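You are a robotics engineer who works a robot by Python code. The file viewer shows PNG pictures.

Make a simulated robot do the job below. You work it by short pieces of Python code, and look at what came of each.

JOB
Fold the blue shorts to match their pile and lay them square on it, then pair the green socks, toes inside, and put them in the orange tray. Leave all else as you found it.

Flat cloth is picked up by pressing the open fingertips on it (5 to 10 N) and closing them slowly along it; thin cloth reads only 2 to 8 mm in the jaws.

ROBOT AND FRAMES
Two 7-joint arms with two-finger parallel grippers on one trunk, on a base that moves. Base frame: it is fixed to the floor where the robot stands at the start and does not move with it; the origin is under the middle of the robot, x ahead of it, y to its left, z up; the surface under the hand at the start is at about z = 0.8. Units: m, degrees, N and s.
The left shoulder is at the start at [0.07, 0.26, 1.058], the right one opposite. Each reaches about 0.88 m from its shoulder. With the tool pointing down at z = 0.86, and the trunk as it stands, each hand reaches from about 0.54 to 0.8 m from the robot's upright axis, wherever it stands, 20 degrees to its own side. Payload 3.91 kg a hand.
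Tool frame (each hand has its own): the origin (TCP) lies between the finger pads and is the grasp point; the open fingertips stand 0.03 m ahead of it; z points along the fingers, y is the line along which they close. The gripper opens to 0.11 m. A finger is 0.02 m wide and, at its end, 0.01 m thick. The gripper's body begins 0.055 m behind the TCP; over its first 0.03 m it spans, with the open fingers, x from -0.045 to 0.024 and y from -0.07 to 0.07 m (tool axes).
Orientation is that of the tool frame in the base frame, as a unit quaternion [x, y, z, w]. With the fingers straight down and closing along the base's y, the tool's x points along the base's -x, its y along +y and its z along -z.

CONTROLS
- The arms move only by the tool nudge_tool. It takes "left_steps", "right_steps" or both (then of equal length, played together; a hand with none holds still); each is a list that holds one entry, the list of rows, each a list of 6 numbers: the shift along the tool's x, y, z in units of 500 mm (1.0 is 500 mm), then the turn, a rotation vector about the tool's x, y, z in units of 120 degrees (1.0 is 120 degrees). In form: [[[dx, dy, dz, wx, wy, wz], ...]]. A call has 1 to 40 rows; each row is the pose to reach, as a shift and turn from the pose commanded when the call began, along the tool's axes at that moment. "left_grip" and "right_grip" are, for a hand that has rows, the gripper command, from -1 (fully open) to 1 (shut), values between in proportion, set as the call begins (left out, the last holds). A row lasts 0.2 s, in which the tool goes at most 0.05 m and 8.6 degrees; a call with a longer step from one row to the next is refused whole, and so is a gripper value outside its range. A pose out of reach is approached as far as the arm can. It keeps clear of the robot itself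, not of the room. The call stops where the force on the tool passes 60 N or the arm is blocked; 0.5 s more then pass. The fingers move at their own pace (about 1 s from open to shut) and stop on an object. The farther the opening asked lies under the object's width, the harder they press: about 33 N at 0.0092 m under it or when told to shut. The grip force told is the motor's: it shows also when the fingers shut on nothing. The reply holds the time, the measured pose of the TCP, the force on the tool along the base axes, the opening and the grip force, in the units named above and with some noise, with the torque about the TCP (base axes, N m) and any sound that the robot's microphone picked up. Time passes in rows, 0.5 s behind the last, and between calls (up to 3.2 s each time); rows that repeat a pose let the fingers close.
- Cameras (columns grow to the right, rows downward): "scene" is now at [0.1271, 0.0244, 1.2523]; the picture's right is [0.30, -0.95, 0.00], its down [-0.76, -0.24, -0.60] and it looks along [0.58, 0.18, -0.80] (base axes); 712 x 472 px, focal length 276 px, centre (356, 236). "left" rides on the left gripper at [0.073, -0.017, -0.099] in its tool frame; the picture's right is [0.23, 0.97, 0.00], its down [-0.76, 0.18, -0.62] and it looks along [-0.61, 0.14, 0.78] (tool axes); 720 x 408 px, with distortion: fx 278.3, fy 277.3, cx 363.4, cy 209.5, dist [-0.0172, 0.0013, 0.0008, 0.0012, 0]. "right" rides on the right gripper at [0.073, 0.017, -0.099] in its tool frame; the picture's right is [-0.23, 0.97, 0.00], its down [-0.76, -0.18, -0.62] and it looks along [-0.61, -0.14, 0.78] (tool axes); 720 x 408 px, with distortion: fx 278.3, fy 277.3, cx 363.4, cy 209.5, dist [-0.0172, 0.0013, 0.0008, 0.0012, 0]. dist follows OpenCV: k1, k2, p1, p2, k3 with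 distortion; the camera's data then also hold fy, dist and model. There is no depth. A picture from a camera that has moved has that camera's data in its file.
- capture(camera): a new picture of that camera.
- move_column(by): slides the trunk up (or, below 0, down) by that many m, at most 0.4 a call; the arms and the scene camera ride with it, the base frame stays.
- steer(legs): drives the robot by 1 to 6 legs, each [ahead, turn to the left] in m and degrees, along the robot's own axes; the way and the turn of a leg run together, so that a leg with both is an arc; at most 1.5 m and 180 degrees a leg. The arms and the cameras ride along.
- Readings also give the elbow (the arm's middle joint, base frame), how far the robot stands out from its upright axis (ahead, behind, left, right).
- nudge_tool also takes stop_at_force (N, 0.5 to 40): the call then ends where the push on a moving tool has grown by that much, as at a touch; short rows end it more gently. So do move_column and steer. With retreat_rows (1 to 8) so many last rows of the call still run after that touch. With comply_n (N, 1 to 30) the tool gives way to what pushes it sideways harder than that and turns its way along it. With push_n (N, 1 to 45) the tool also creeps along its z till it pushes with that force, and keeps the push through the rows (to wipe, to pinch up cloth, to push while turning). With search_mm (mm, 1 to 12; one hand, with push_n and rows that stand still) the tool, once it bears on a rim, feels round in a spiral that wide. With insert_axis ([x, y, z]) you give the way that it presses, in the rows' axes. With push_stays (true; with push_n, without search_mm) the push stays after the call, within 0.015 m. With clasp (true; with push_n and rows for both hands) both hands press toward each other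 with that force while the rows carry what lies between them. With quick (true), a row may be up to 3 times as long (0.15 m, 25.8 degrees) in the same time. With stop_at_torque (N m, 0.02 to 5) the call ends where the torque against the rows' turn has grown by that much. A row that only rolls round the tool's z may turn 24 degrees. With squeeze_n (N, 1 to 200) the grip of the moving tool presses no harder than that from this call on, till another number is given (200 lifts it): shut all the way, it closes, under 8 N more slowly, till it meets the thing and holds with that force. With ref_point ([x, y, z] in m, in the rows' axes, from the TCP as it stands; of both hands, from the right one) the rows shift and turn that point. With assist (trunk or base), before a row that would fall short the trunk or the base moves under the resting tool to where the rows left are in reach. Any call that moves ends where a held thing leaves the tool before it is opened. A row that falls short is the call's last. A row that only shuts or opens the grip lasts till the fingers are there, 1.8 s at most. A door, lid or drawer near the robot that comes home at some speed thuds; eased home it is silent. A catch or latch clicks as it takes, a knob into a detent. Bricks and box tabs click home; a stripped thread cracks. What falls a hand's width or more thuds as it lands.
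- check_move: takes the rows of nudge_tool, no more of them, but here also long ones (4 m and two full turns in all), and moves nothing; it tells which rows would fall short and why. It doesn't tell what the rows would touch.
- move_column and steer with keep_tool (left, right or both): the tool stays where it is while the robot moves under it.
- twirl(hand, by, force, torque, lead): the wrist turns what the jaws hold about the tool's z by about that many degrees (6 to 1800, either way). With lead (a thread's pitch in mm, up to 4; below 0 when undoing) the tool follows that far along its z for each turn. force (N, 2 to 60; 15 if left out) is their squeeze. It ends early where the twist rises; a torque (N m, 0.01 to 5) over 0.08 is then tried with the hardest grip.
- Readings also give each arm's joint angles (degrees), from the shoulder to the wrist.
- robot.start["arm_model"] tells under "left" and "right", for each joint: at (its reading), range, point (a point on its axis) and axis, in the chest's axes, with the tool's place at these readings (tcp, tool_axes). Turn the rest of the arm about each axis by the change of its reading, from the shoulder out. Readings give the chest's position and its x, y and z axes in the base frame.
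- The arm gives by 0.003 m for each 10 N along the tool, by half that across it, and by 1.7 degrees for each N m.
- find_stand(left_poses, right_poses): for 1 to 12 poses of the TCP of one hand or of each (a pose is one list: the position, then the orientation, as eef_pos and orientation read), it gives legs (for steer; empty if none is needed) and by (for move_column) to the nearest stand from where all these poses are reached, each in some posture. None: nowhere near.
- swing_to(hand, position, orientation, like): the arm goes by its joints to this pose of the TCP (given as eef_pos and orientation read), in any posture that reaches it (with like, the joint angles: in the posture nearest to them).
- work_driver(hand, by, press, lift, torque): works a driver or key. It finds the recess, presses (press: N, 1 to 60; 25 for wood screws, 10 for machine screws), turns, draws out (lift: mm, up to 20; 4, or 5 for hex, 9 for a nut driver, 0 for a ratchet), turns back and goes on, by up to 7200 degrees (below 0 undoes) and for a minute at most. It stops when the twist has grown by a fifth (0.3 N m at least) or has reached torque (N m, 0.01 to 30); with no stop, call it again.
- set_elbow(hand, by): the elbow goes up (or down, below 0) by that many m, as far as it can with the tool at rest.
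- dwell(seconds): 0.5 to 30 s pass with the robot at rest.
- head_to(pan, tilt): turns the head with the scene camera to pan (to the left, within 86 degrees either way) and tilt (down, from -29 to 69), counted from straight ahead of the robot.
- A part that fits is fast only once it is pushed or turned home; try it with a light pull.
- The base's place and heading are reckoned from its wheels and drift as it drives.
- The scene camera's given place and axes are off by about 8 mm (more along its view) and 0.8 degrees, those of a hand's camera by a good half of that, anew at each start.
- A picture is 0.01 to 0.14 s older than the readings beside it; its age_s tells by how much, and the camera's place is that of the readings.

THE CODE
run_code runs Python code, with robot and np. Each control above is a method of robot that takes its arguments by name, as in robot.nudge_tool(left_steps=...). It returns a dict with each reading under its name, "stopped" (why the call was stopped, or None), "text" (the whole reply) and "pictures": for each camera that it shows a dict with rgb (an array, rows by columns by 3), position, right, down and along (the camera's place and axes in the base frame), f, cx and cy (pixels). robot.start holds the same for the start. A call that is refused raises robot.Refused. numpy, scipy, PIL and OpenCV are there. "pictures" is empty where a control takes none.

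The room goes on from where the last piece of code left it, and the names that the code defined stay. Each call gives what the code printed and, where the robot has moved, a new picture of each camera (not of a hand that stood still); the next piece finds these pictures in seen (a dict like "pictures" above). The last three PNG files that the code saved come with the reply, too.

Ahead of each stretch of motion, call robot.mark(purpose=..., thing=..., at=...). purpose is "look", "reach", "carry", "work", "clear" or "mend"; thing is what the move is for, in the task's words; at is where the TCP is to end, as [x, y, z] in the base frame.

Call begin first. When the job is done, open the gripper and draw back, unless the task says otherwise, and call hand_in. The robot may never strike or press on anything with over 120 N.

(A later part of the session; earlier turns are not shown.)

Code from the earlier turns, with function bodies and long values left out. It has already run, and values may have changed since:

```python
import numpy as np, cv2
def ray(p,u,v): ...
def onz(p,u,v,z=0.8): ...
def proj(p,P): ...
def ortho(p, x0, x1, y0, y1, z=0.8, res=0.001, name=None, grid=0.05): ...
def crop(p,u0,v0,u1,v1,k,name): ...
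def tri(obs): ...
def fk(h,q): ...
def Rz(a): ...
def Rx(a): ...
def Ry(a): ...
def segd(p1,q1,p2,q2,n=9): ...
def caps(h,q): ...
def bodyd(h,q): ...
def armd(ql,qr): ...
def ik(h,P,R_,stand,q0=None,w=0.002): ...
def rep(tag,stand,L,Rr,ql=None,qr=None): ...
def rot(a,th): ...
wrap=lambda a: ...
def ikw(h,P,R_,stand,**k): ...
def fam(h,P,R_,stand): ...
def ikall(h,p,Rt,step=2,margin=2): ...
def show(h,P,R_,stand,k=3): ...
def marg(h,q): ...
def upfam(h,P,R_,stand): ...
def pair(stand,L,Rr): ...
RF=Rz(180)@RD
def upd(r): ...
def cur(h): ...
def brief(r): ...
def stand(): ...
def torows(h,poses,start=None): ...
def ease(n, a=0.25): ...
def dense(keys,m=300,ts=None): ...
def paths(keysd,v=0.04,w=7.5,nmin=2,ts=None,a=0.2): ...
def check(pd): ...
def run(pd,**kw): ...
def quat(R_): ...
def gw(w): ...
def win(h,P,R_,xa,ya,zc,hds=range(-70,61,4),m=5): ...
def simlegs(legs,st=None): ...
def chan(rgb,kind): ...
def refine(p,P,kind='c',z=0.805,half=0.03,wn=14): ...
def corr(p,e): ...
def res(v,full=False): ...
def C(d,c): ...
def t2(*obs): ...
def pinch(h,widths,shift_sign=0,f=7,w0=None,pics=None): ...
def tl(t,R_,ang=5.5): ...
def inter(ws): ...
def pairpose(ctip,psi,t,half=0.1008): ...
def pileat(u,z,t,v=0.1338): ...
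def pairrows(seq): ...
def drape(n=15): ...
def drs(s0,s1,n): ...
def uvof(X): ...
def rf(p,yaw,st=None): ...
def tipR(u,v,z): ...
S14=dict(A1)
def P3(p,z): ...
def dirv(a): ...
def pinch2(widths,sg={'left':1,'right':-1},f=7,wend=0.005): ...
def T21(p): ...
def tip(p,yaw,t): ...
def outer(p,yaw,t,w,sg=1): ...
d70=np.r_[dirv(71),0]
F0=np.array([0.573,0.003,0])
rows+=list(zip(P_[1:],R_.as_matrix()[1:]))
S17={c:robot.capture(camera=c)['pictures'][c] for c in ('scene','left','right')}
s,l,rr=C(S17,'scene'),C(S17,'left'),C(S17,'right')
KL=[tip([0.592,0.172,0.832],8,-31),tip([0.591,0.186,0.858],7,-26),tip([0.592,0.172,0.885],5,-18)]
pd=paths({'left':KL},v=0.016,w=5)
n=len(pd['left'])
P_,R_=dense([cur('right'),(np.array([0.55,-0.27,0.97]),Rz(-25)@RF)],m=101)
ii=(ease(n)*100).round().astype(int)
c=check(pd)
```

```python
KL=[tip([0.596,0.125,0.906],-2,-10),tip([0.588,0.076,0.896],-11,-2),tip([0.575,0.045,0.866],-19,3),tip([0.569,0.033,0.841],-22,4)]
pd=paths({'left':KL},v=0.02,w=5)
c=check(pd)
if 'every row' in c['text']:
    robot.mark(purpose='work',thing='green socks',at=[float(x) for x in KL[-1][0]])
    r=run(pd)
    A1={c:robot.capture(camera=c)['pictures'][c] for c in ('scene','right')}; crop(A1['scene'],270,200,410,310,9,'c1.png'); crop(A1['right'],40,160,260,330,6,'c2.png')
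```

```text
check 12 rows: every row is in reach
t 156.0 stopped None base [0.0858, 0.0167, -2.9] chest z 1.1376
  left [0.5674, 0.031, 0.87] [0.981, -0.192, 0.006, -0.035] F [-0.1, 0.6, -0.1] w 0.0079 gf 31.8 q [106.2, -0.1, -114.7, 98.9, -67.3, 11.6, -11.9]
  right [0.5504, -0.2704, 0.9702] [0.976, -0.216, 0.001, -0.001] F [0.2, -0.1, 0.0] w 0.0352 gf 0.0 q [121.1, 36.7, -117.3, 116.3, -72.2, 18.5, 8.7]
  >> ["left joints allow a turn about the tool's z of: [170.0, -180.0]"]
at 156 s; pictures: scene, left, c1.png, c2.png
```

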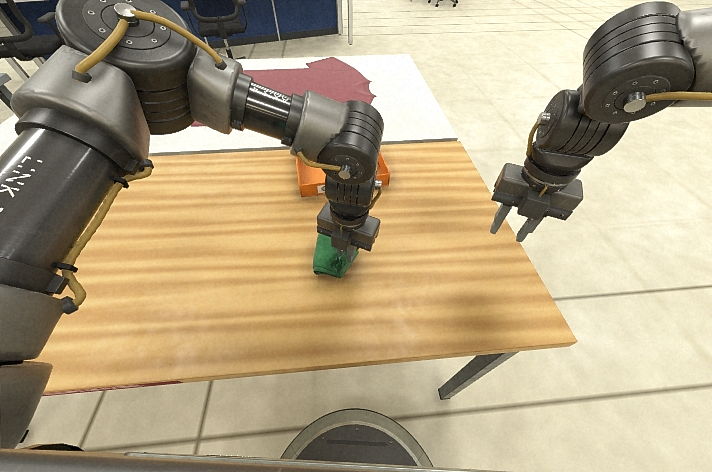

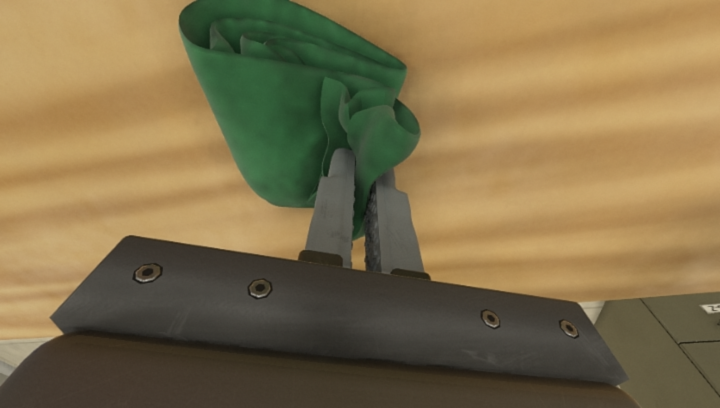

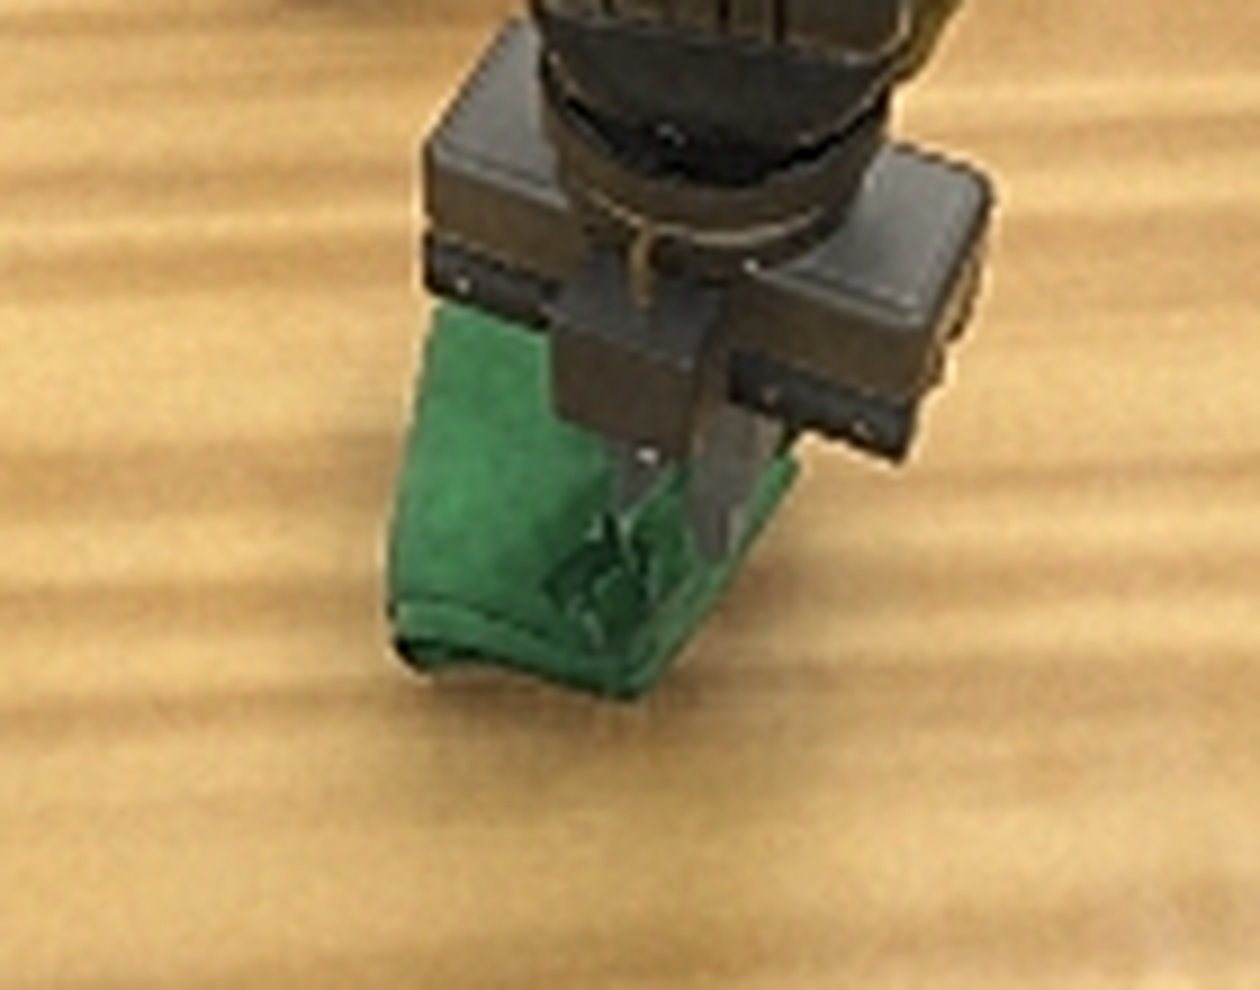

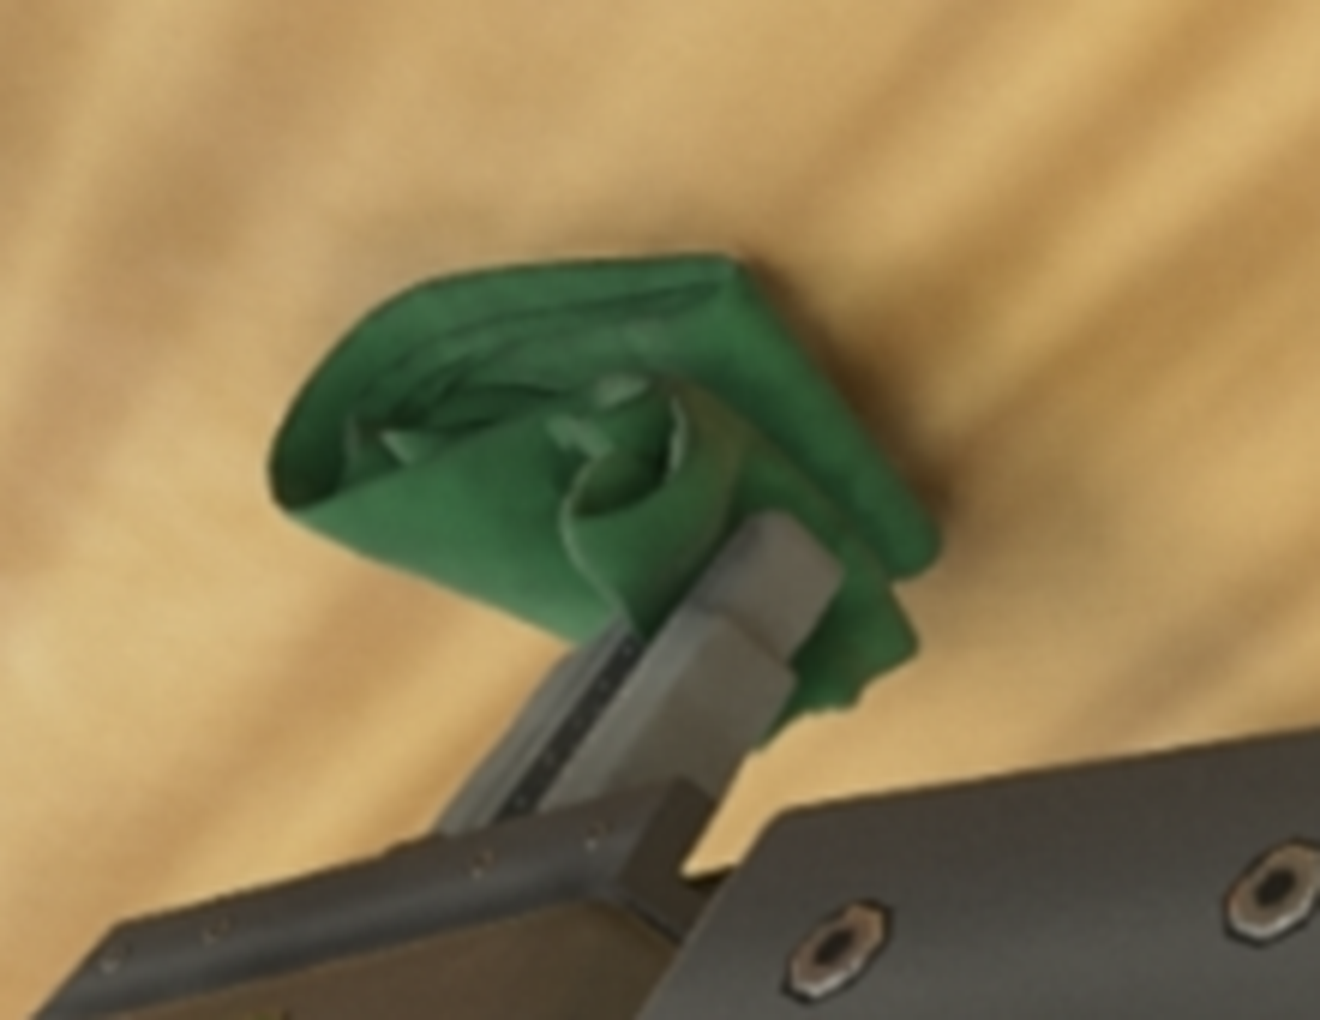

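```python
dB=np.r_[dirv(-112),0]; M=np.array([0.569,0.033,0])
rows=[tip(M+[0,0,0.834],-22,2),tip(M+[0,0,0.831],-22,0),tip(M+0.004*dB+[0,0,0.829],-22,0)]
for s_,z_ in ((0.016,0.828),(0.03,0.826),(0.044,0.824),(0.058,0.821),(0.072,0.818),(0.086,0.816),(0.098,0.818),(0.105,0.832),(0.103,0.858)):
    rows.append(tip(M+s_*dB+[0,0,z_],-22,0))
P_,R_=dense([rows[-1],(np.array([0.54,-0.03,0.925]),Rz(5)@RF),(np.array([0.585,0.075,0.95]),Rz(62)@RF)],m=12)
rows+=list(zip(P_[1:],R_.as_matrix()[1:]))
pd={'left':rows}
c=check(pd)
if 'every row' in c['text']:
    robot.mark(purpose='work',thing='green socks',at=[0.585,0.075,0.95])
    r=run(pd,left_grip=gw(0.06))
    S18={c:robot.capture(camera=c)['pictures'][c] for c in ('scene','right','left')}; crop(S18['scene'],280,200,420,310,9,'c1.png'); crop(S18['right'],60,150,280,320,6,'c2.png')
    im=ortho(C(S18,'scene'),0.48,0.70,-0.08,0.2,z=0.822,res=0.0003,name='o1.png',grid=0.02)
```

```text
check 23 rows: every row is in reach
t 161.2 stopped None base [0.0858, 0.0167, -2.9] chest z 1.1387
  left [0.5853, 0.0739, 0.9501] [0.857, 0.515, 0.0, -0.001] F [-0.3, 0.5, -0.5] w 0.0604 gf 0.1 q [114.4, 9.8, -111.6, 102.5, -68.2, 19.8, 66.7]
  right [0.5502, -0.2709, 0.97] [0.976, -0.216, 0.001, -0.001] F [0.1, 0.1, 0.0] w 0.0352 gf 0.1 q [121.0, 36.8, -117.3, 116.3, -72.2, 18.3, 8.7]
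  >> ["left joints allow a turn about the tool's z of: [250.0, -110.0]"]
at 161 s; pictures: scene, left, c1.png, c2.png, o1.png
```

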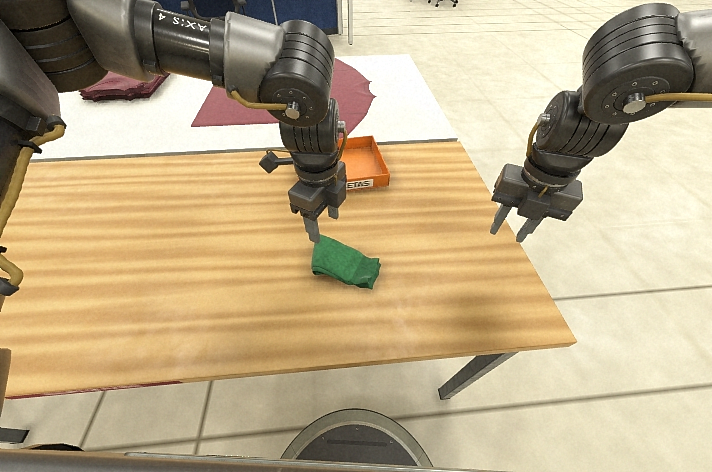

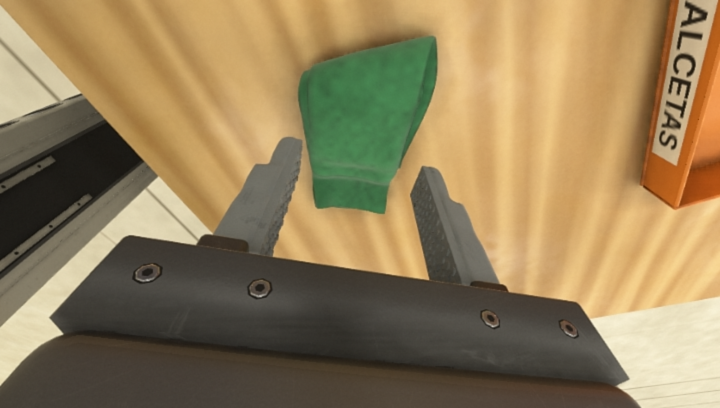

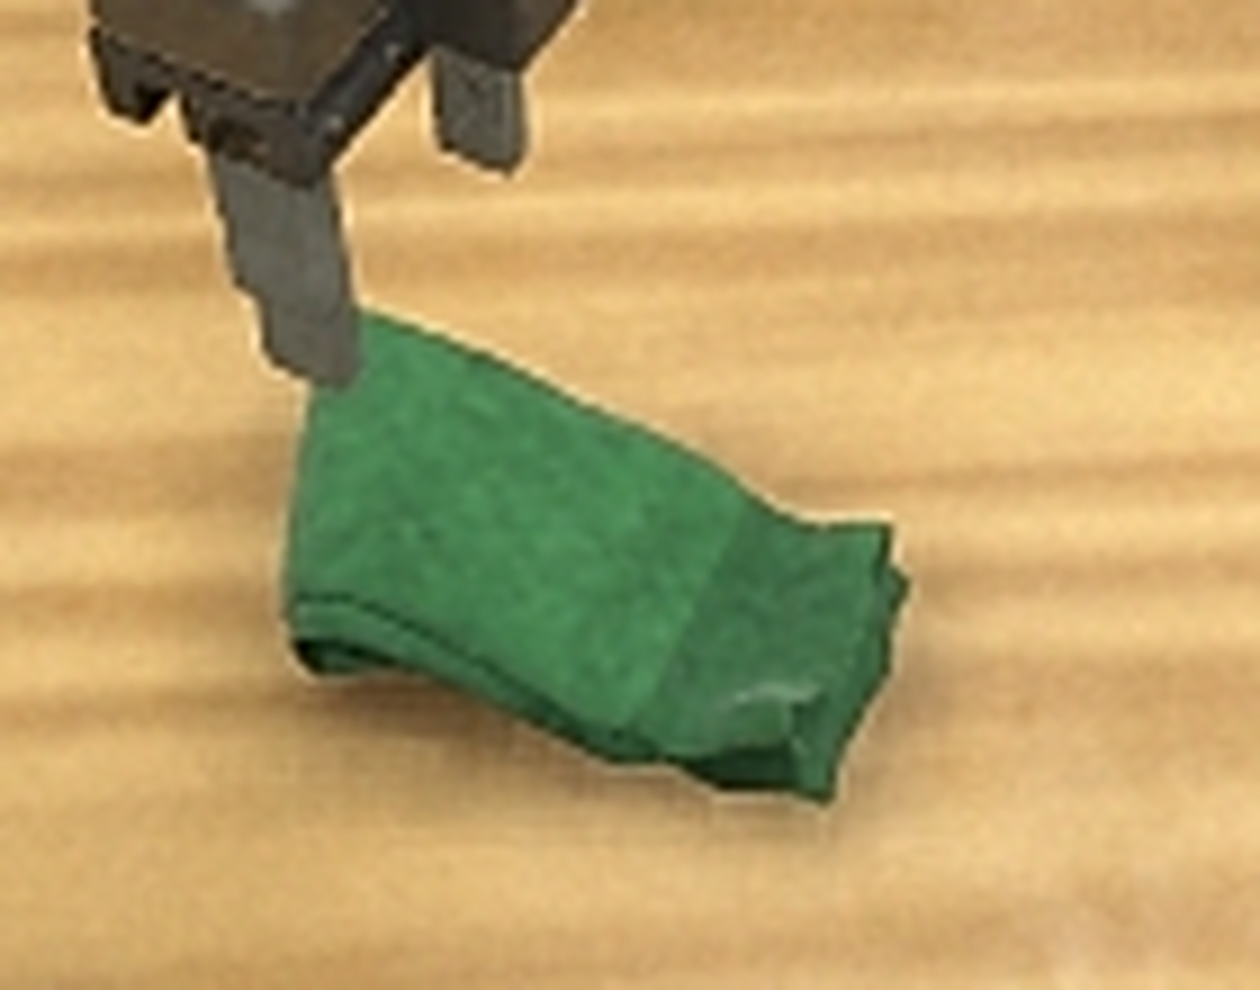

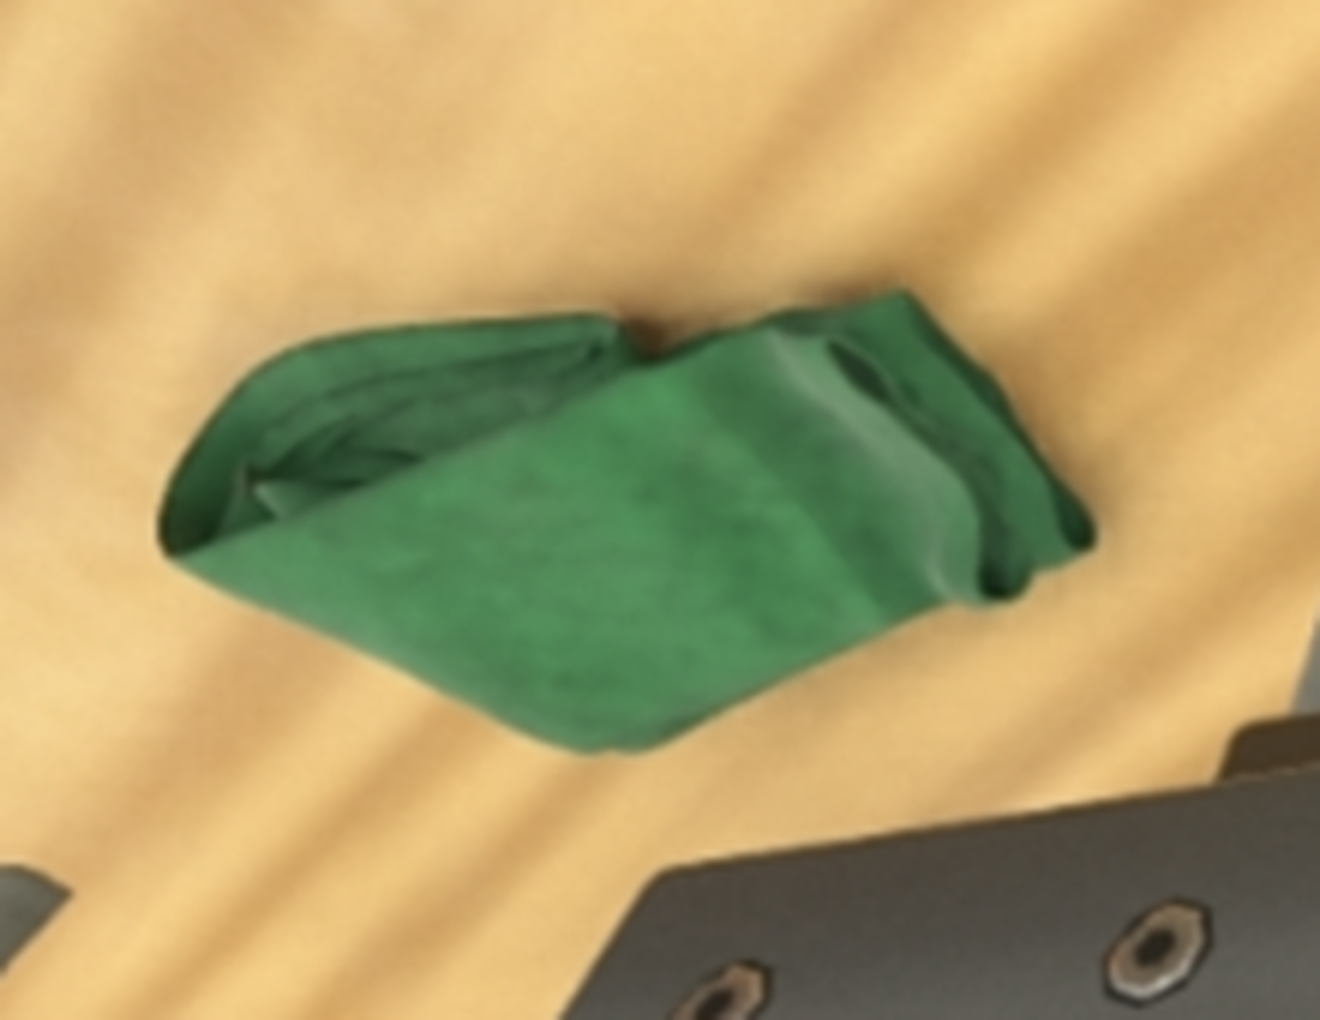

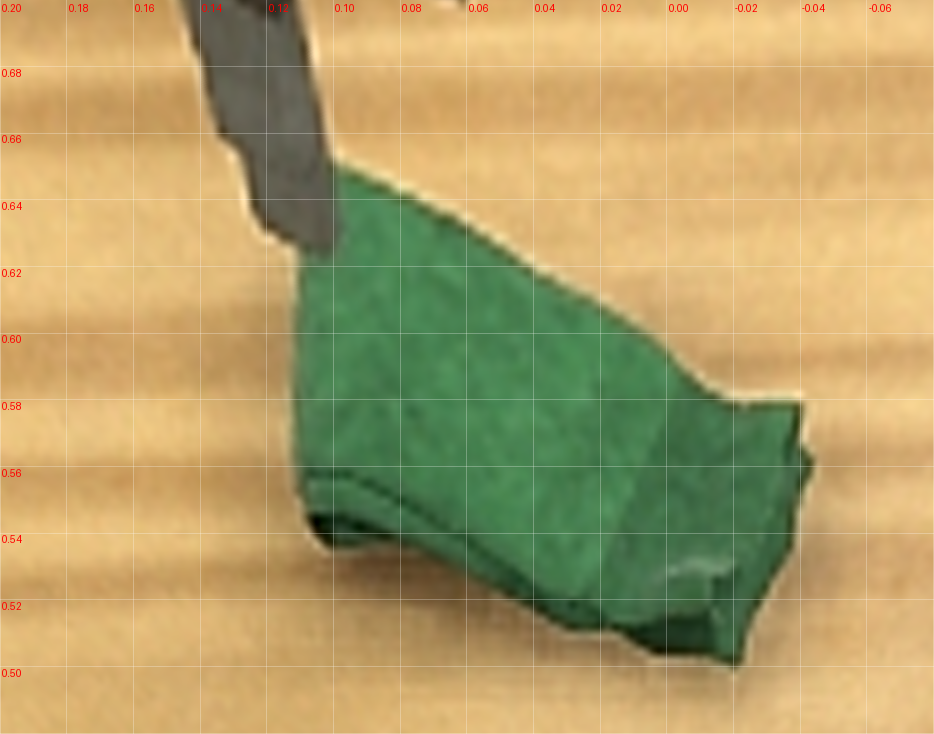

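```python
ortho(C(S18,'left'),0.48,0.70,-0.08,0.2,z=0.805,res=0.0003,name='o1.png',grid=0.02)
ortho(C(S18,'right'),0.48,0.70,-0.08,0.2,z=0.803,res=0.0003,name='o2.png',grid=0.02)
s=C(S17,'scene'); s0=C(S14,'scene')
ortho(s,0.75,1.12,-0.15,0.27,z=0.801,res=0.0005,name='o3.png',grid=0.02)
l=C(S18,'left')
print('tray front right top',t2((l,677,208.5),(s,389.5,175.5)))
print('tray front right bottom',t2((l,641,184),(s,388,186)))
```

```text
tray front right top (array([ 0.8491, -0.0833,  0.846 ]), [array([-3.4, -1. ]), array([ 0. , -0.8])])
tray front right bottom (array([ 0.8484, -0.0826,  0.8058]), [array([-0.7, -0.2]), array([ 0. , -0.2])])
at 161 s; pictures: o1.png, o2.png, o3.png
```

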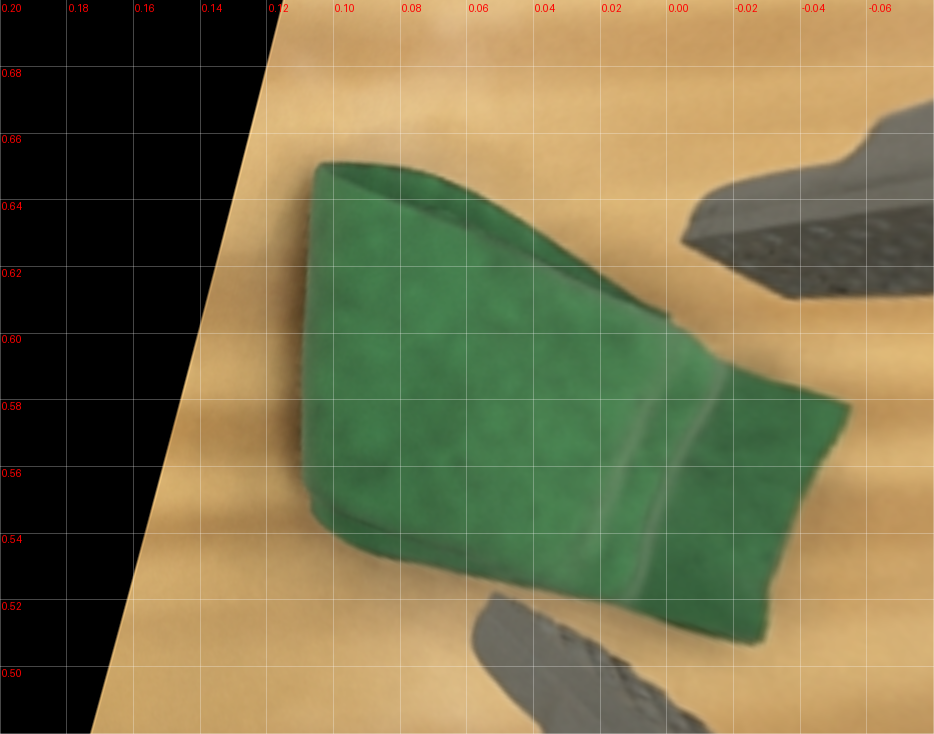

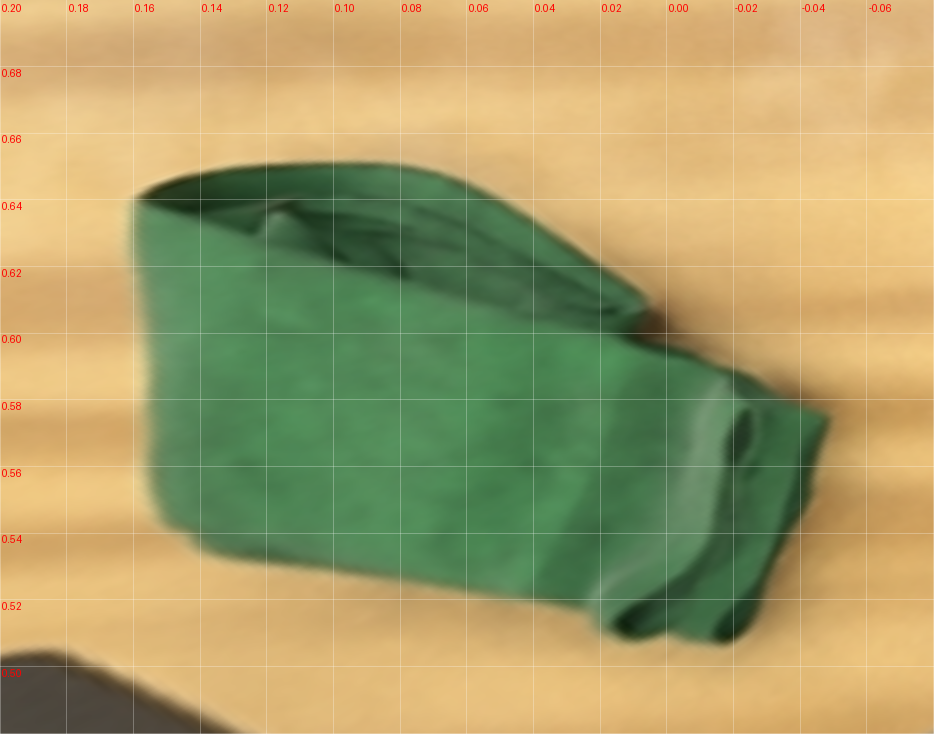

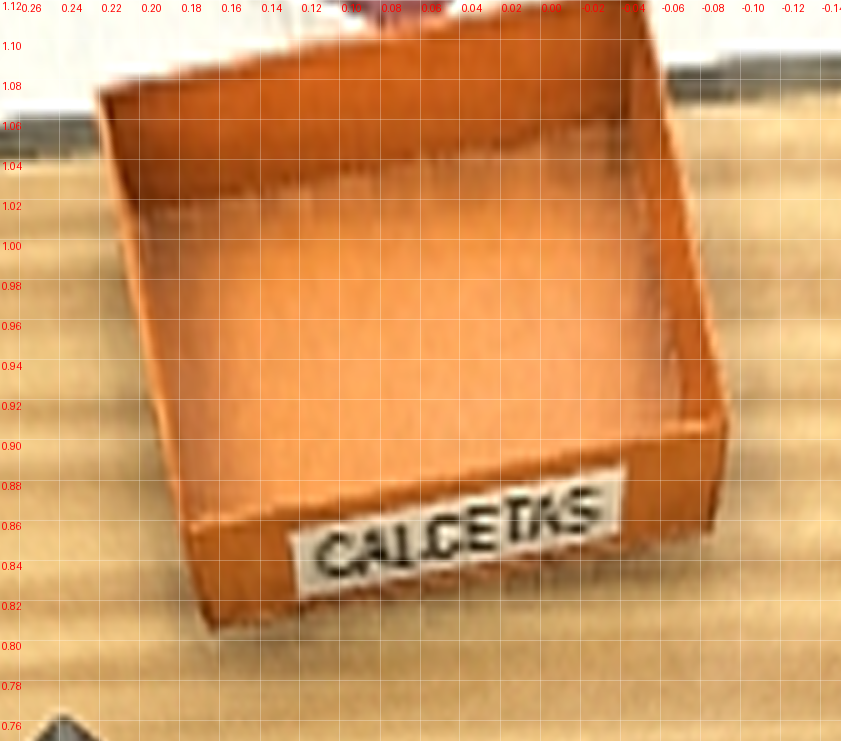

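```python
G=np.array([0.581,0.060]); RG=Rz(70)@RF
robot.mark(purpose='reach',thing='green socks',at=[0.581,0.06,0.832])
pd=paths({'left':[(P3(G,0.90),RG),(P3(G,0.837),RG)]},v=0.022)
c=check(pd)
if 'every row' in c['text']:
    r=run(pd,left_grip=-1)
    r=upd(robot.nudge_tool(left_steps=[[[0,0,0.004/0.5,0,0,0]]*3],push_n=4)); print(r['left_eef_pos'],r['left_contact_force'])
    robot.mark(purpose='work',thing='green socks',at=[0.581,0.06,0.832])
    pp=[]; r=pinch('left',[0.078,0.048],0,f=4,pics=pp)
    A1=robot.capture(camera='right')['pictures']; crop(A1['right'],60,150,280,320,6,'c2.png')
```

```text
check 7 rows: every row is in reach
t 163.6 stopped None base [0.0858, 0.0167, -2.9] chest z 1.1375
  left [0.5812, 0.0612, 0.8376] [0.821, 0.571, 0.004, 0.001] F [-0.2, 0.3, -0.3] w 0.11 gf 0.0 q [102.0, 6.3, -116.3, 99.3, -63.8, 7.5, 74.5]
  right [0.5502, -0.2706, 0.9702] [0.976, -0.216, 0.001, -0.001] F [0.0, -0.1, 0.0] w 0.0352 gf 0.1 q [121.2, 36.8, -117.3, 116.3, -72.3, 18.5, 8.7]
  >> ["left joints allow a turn about the tool's z of: [260.0, -100.0]"]
[0.5816, 0.0609, 0.8308] [-0.9, 1.5, 3.8]
165.7 [0.5824, 0.0604, 0.8309] [0.8, -0.6, 4.9] 0.0781 0.6 None
167.2 [0.5818, 0.0606, 0.8312] [-0.1, 0.9, 4.0] 0.0463 0.6 None
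at 167 s; pictures: scene, left, c2.png
```

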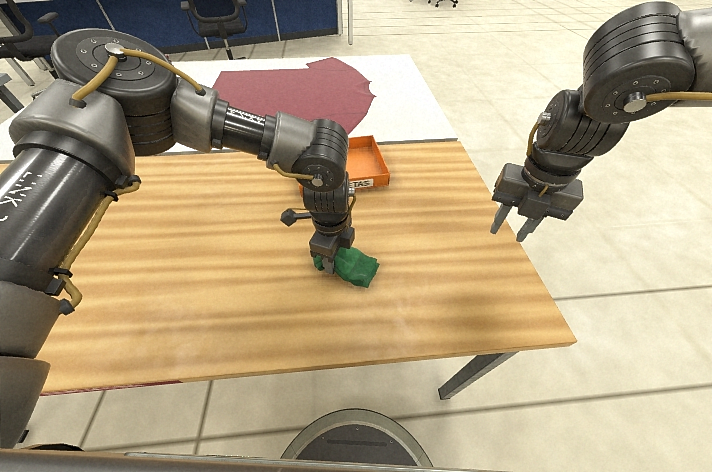

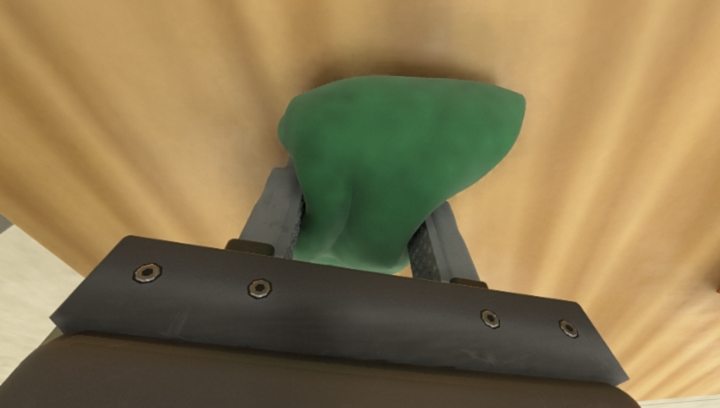

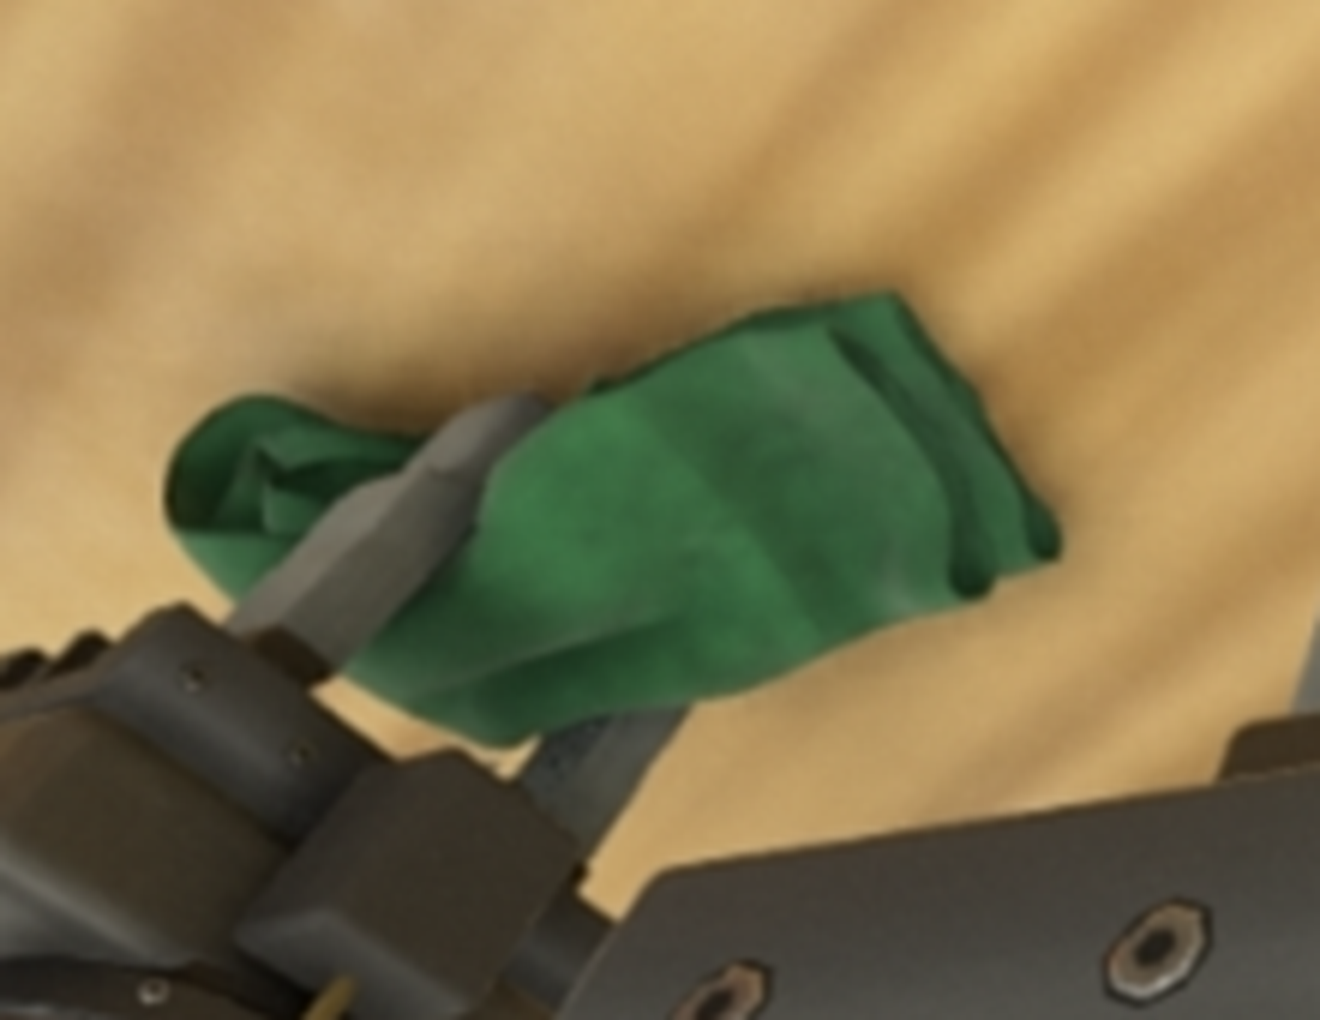

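```python
r=upd(robot.nudge_tool(left_steps=[[[0,0,-0.001/0.5,0,0,0]]*3],left_grip=1,squeeze_n=4)); brief(r)
robot.mark(purpose='carry',thing='green socks',at=[0.60,0.06,0.955])
pd=paths({'left':[(P3(G+[0.002,0],0.88),RG),(P3(G+[0.025,0],0.955),Rz(80)@RF)]},v=0.022)
r=run(pd)
A1={c:robot.capture(camera=c)['pictures'][c] for c in ('scene','right')}; crop(A1['scene'],270,170,410,280,9,'c1.png')
```

```text
t 168.9 stopped None base [0.0858, 0.0167, -2.9] chest z 1.1375
  left [0.5818, 0.0606, 0.8314] [0.821, 0.571, 0.0, 0.002] F [0.7, 0.4, 3.2] w 0.0307 gf 3.9 q [101.1, 6.4, -116.4, 98.6, -63.5, 7.1, 73.8]
  right [0.55, -0.2706, 0.9703] [0.976, -0.216, 0.002, 0.0] F [-0.3, -0.1, 0.1] w 0.0352 gf 0.0 q [121.2, 36.8, -117.3, 116.3, -72.3, 18.5, 8.7]
  >> ["left joints allow a turn about the tool's z of: [260.0, -100.0]"]
t 170.9 stopped None base [0.0858, 0.0167, -2.9] chest z 1.1383
  left [0.6057, 0.0595, 0.9542] [0.764, 0.645, 0.001, 0.0] F [-0.2, 0.2, -0.6] w 0.0241 gf 4.3 q [113.0, 7.4, -110.2, 95.4, -71.0, 21.0, 80.7]
  right [0.5502, -0.2706, 0.9702] [0.976, -0.216, 0.001, -0.001] F [-0.1, 0.0, 0.0] w 0.0352 gf 0.1 q [121.1, 36.8, -117.3, 116.3, -72.2, 18.4, 8.7]
  >> ["left joints allow a turn about the tool's z of: [270.0, -90.0]"]
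at 172 s; pictures: scene, left, c1.png
```

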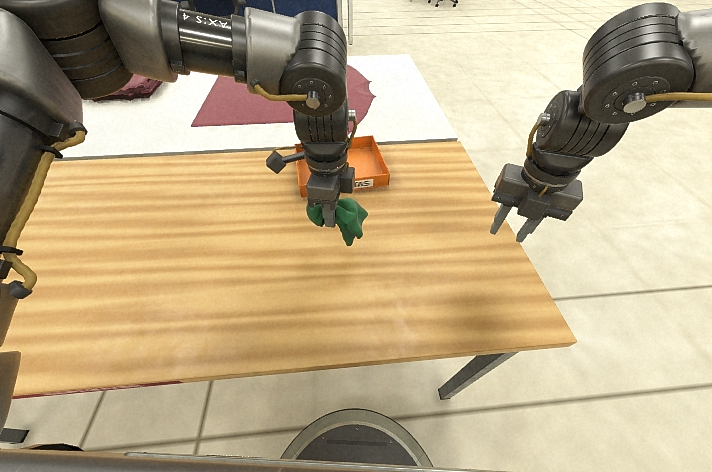

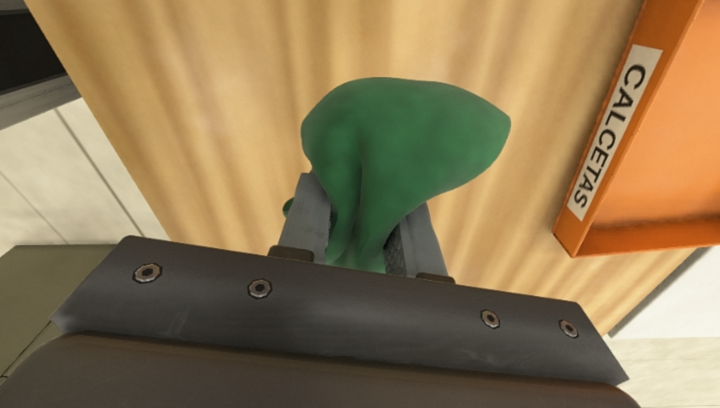

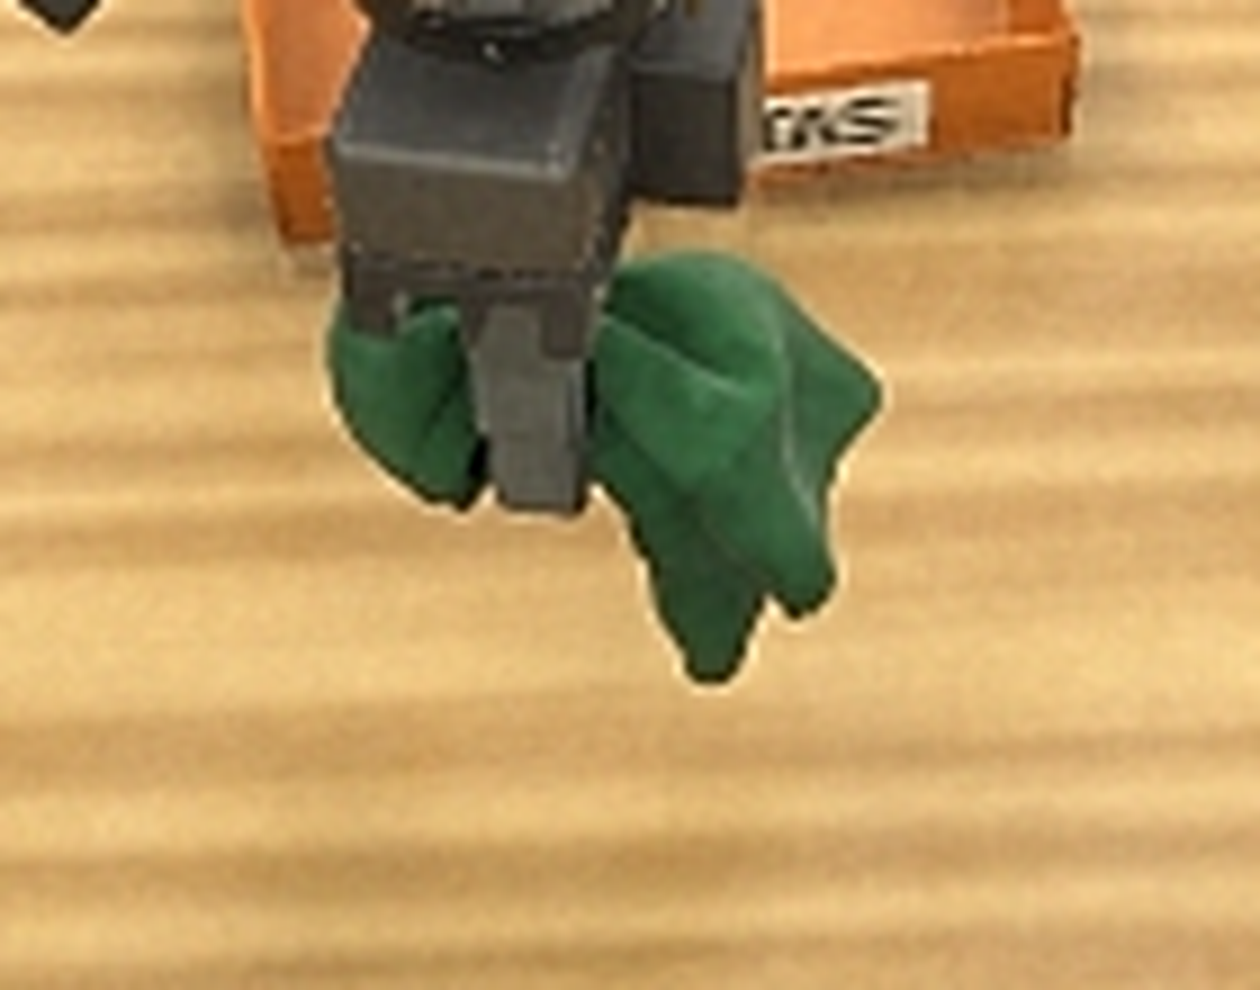

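```python
robot.mark(purpose='carry',thing='green socks',at=[0.72,0.0,0.955])
r=upd(robot.steer(legs=[[0.12,-7]])); brief(r); print(stand())
S19={c:robot.capture(camera=c)['pictures'][c] for c in ('scene','right','left')}
ortho(C(S19,'scene'),0.75,1.12,-0.15,0.27,z=0.801,res=0.0005,name='o1.png',grid=0.02)
ortho(C(S19,'left'),0.75,1.12,-0.15,0.27,z=0.846,res=0.0005,name='o2.png',grid=0.02)
```

```text
t 173.7 stopped None base [0.2057, 0.0057, -9.5] chest z 1.1382
  left [0.7284, -0.0131, 0.9522] [0.799, 0.601, 0.001, -0.001] F [-0.2, 0.3, -0.3] w 0.0241 gf 5.0 q [112.9, 7.4, -110.2, 95.5, -70.9, 20.8, 80.7]
  right [0.6357, -0.3357, 0.969] [0.962, -0.272, 0.0, -0.001] F [0.1, -0.2, 0.0] w 0.0352 gf 0.1 q [121.0, 36.8, -117.3, 116.2, -72.2, 18.4, 8.6]
(0.2078, 0.0062, np.float64(-9.340807296796346), 1.1382)
at 174 s; pictures: scene, right, left, o1.png, o2.png
```

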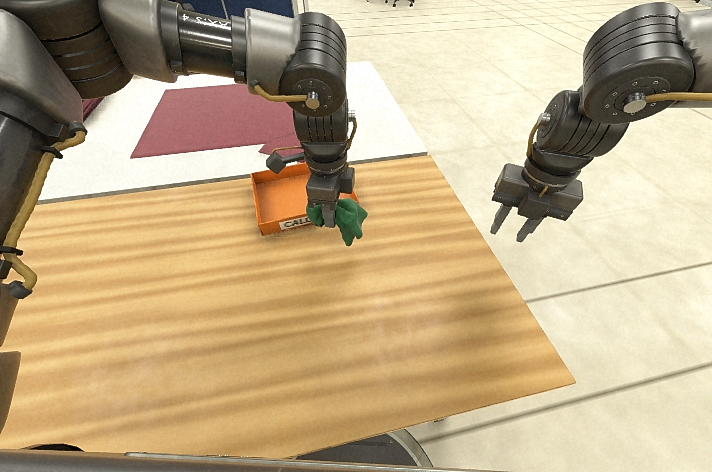

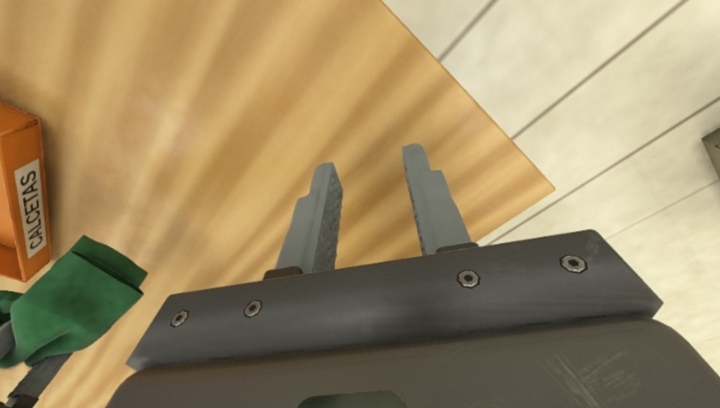

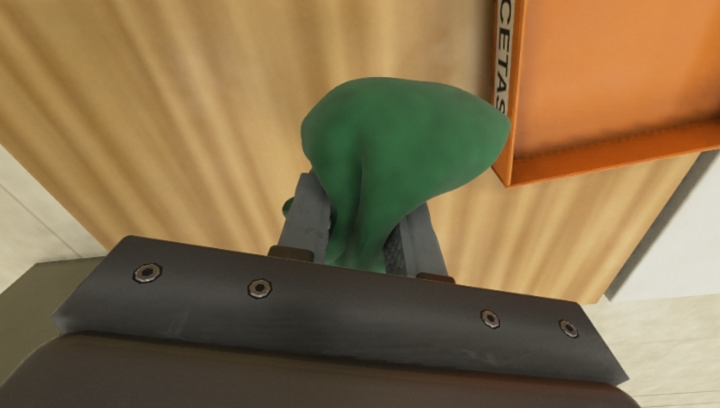

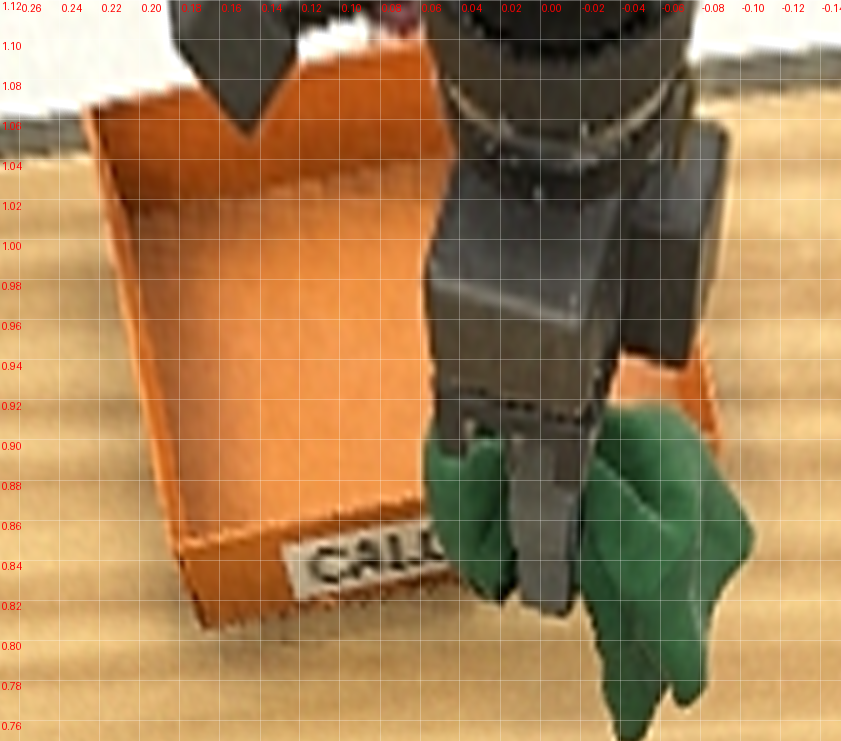

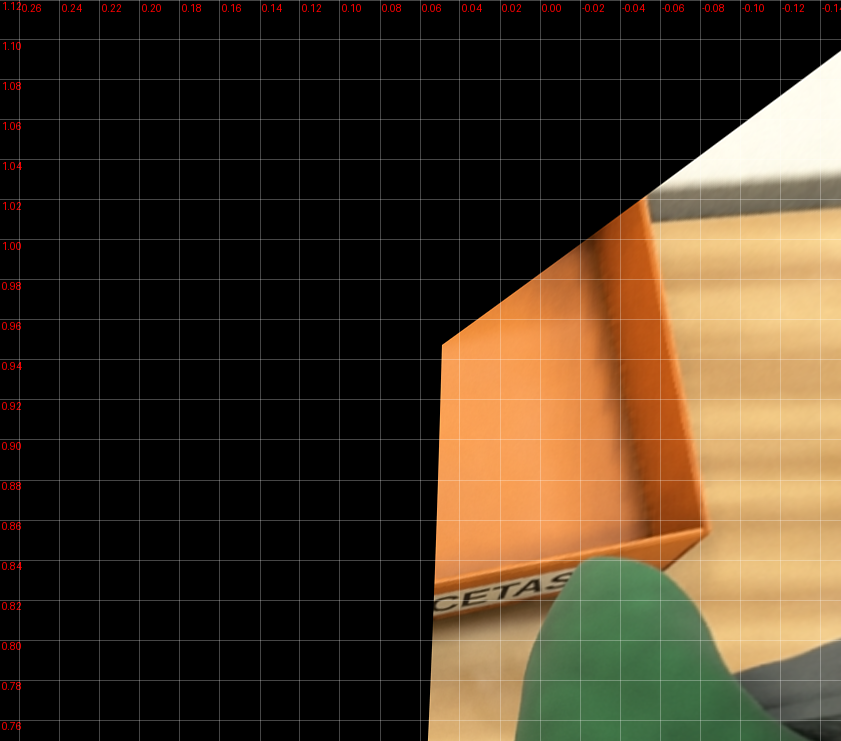

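```python
T=np.array([0.923,0.089]); lat=dirv(100.9); RT=Rz(100.9)@RF
KL=[(P3([0.83,0.028],0.955),Rz(90)@RF),(P3(T-0.035*lat+[-0.01,0],0.935),Rz(100.9)@RF),(P3(T-0.033*lat,0.89),RT),(P3(T-0.018*lat,0.86),RT),(P3(T,0.838),RT)]
pd=paths({'left':KL},v=0.026)
c=check(pd)
if 'every row' in c['text']:
    robot.mark(purpose='carry',thing='green socks',at=[0.923,0.089,0.838])
    r=run(pd)
    A1=robot.capture(camera='scene')['pictures']; crop(A1['scene'],240,140,380,250,9,'c1.png')
```

```text
check 15 rows: every row is in reach
t 177.7 stopped None base [0.2057, 0.0057, -9.5] chest z 1.1383
  left [0.9217, 0.0893, 0.8392] [0.637, 0.77, -0.002, 0.002] F [0.0, 0.2, 0.0] w 0.0238 gf 4.1 q [95.2, 1.0, -133.4, 37.1, -64.6, 37.0, 62.8]
  right [0.6342, -0.3347, 0.9701] [0.962, -0.272, 0.001, -0.001] F [0.0, 0.1, 0.0] w 0.0352 gf 0.0 q [121.0, 36.9, -117.3, 116.2, -72.2, 18.4, 8.6]
  >> ["left joints allow a turn about the tool's z of: [250.0, -130.0]"]
at 178 s; pictures: scene, left, c1.png
```

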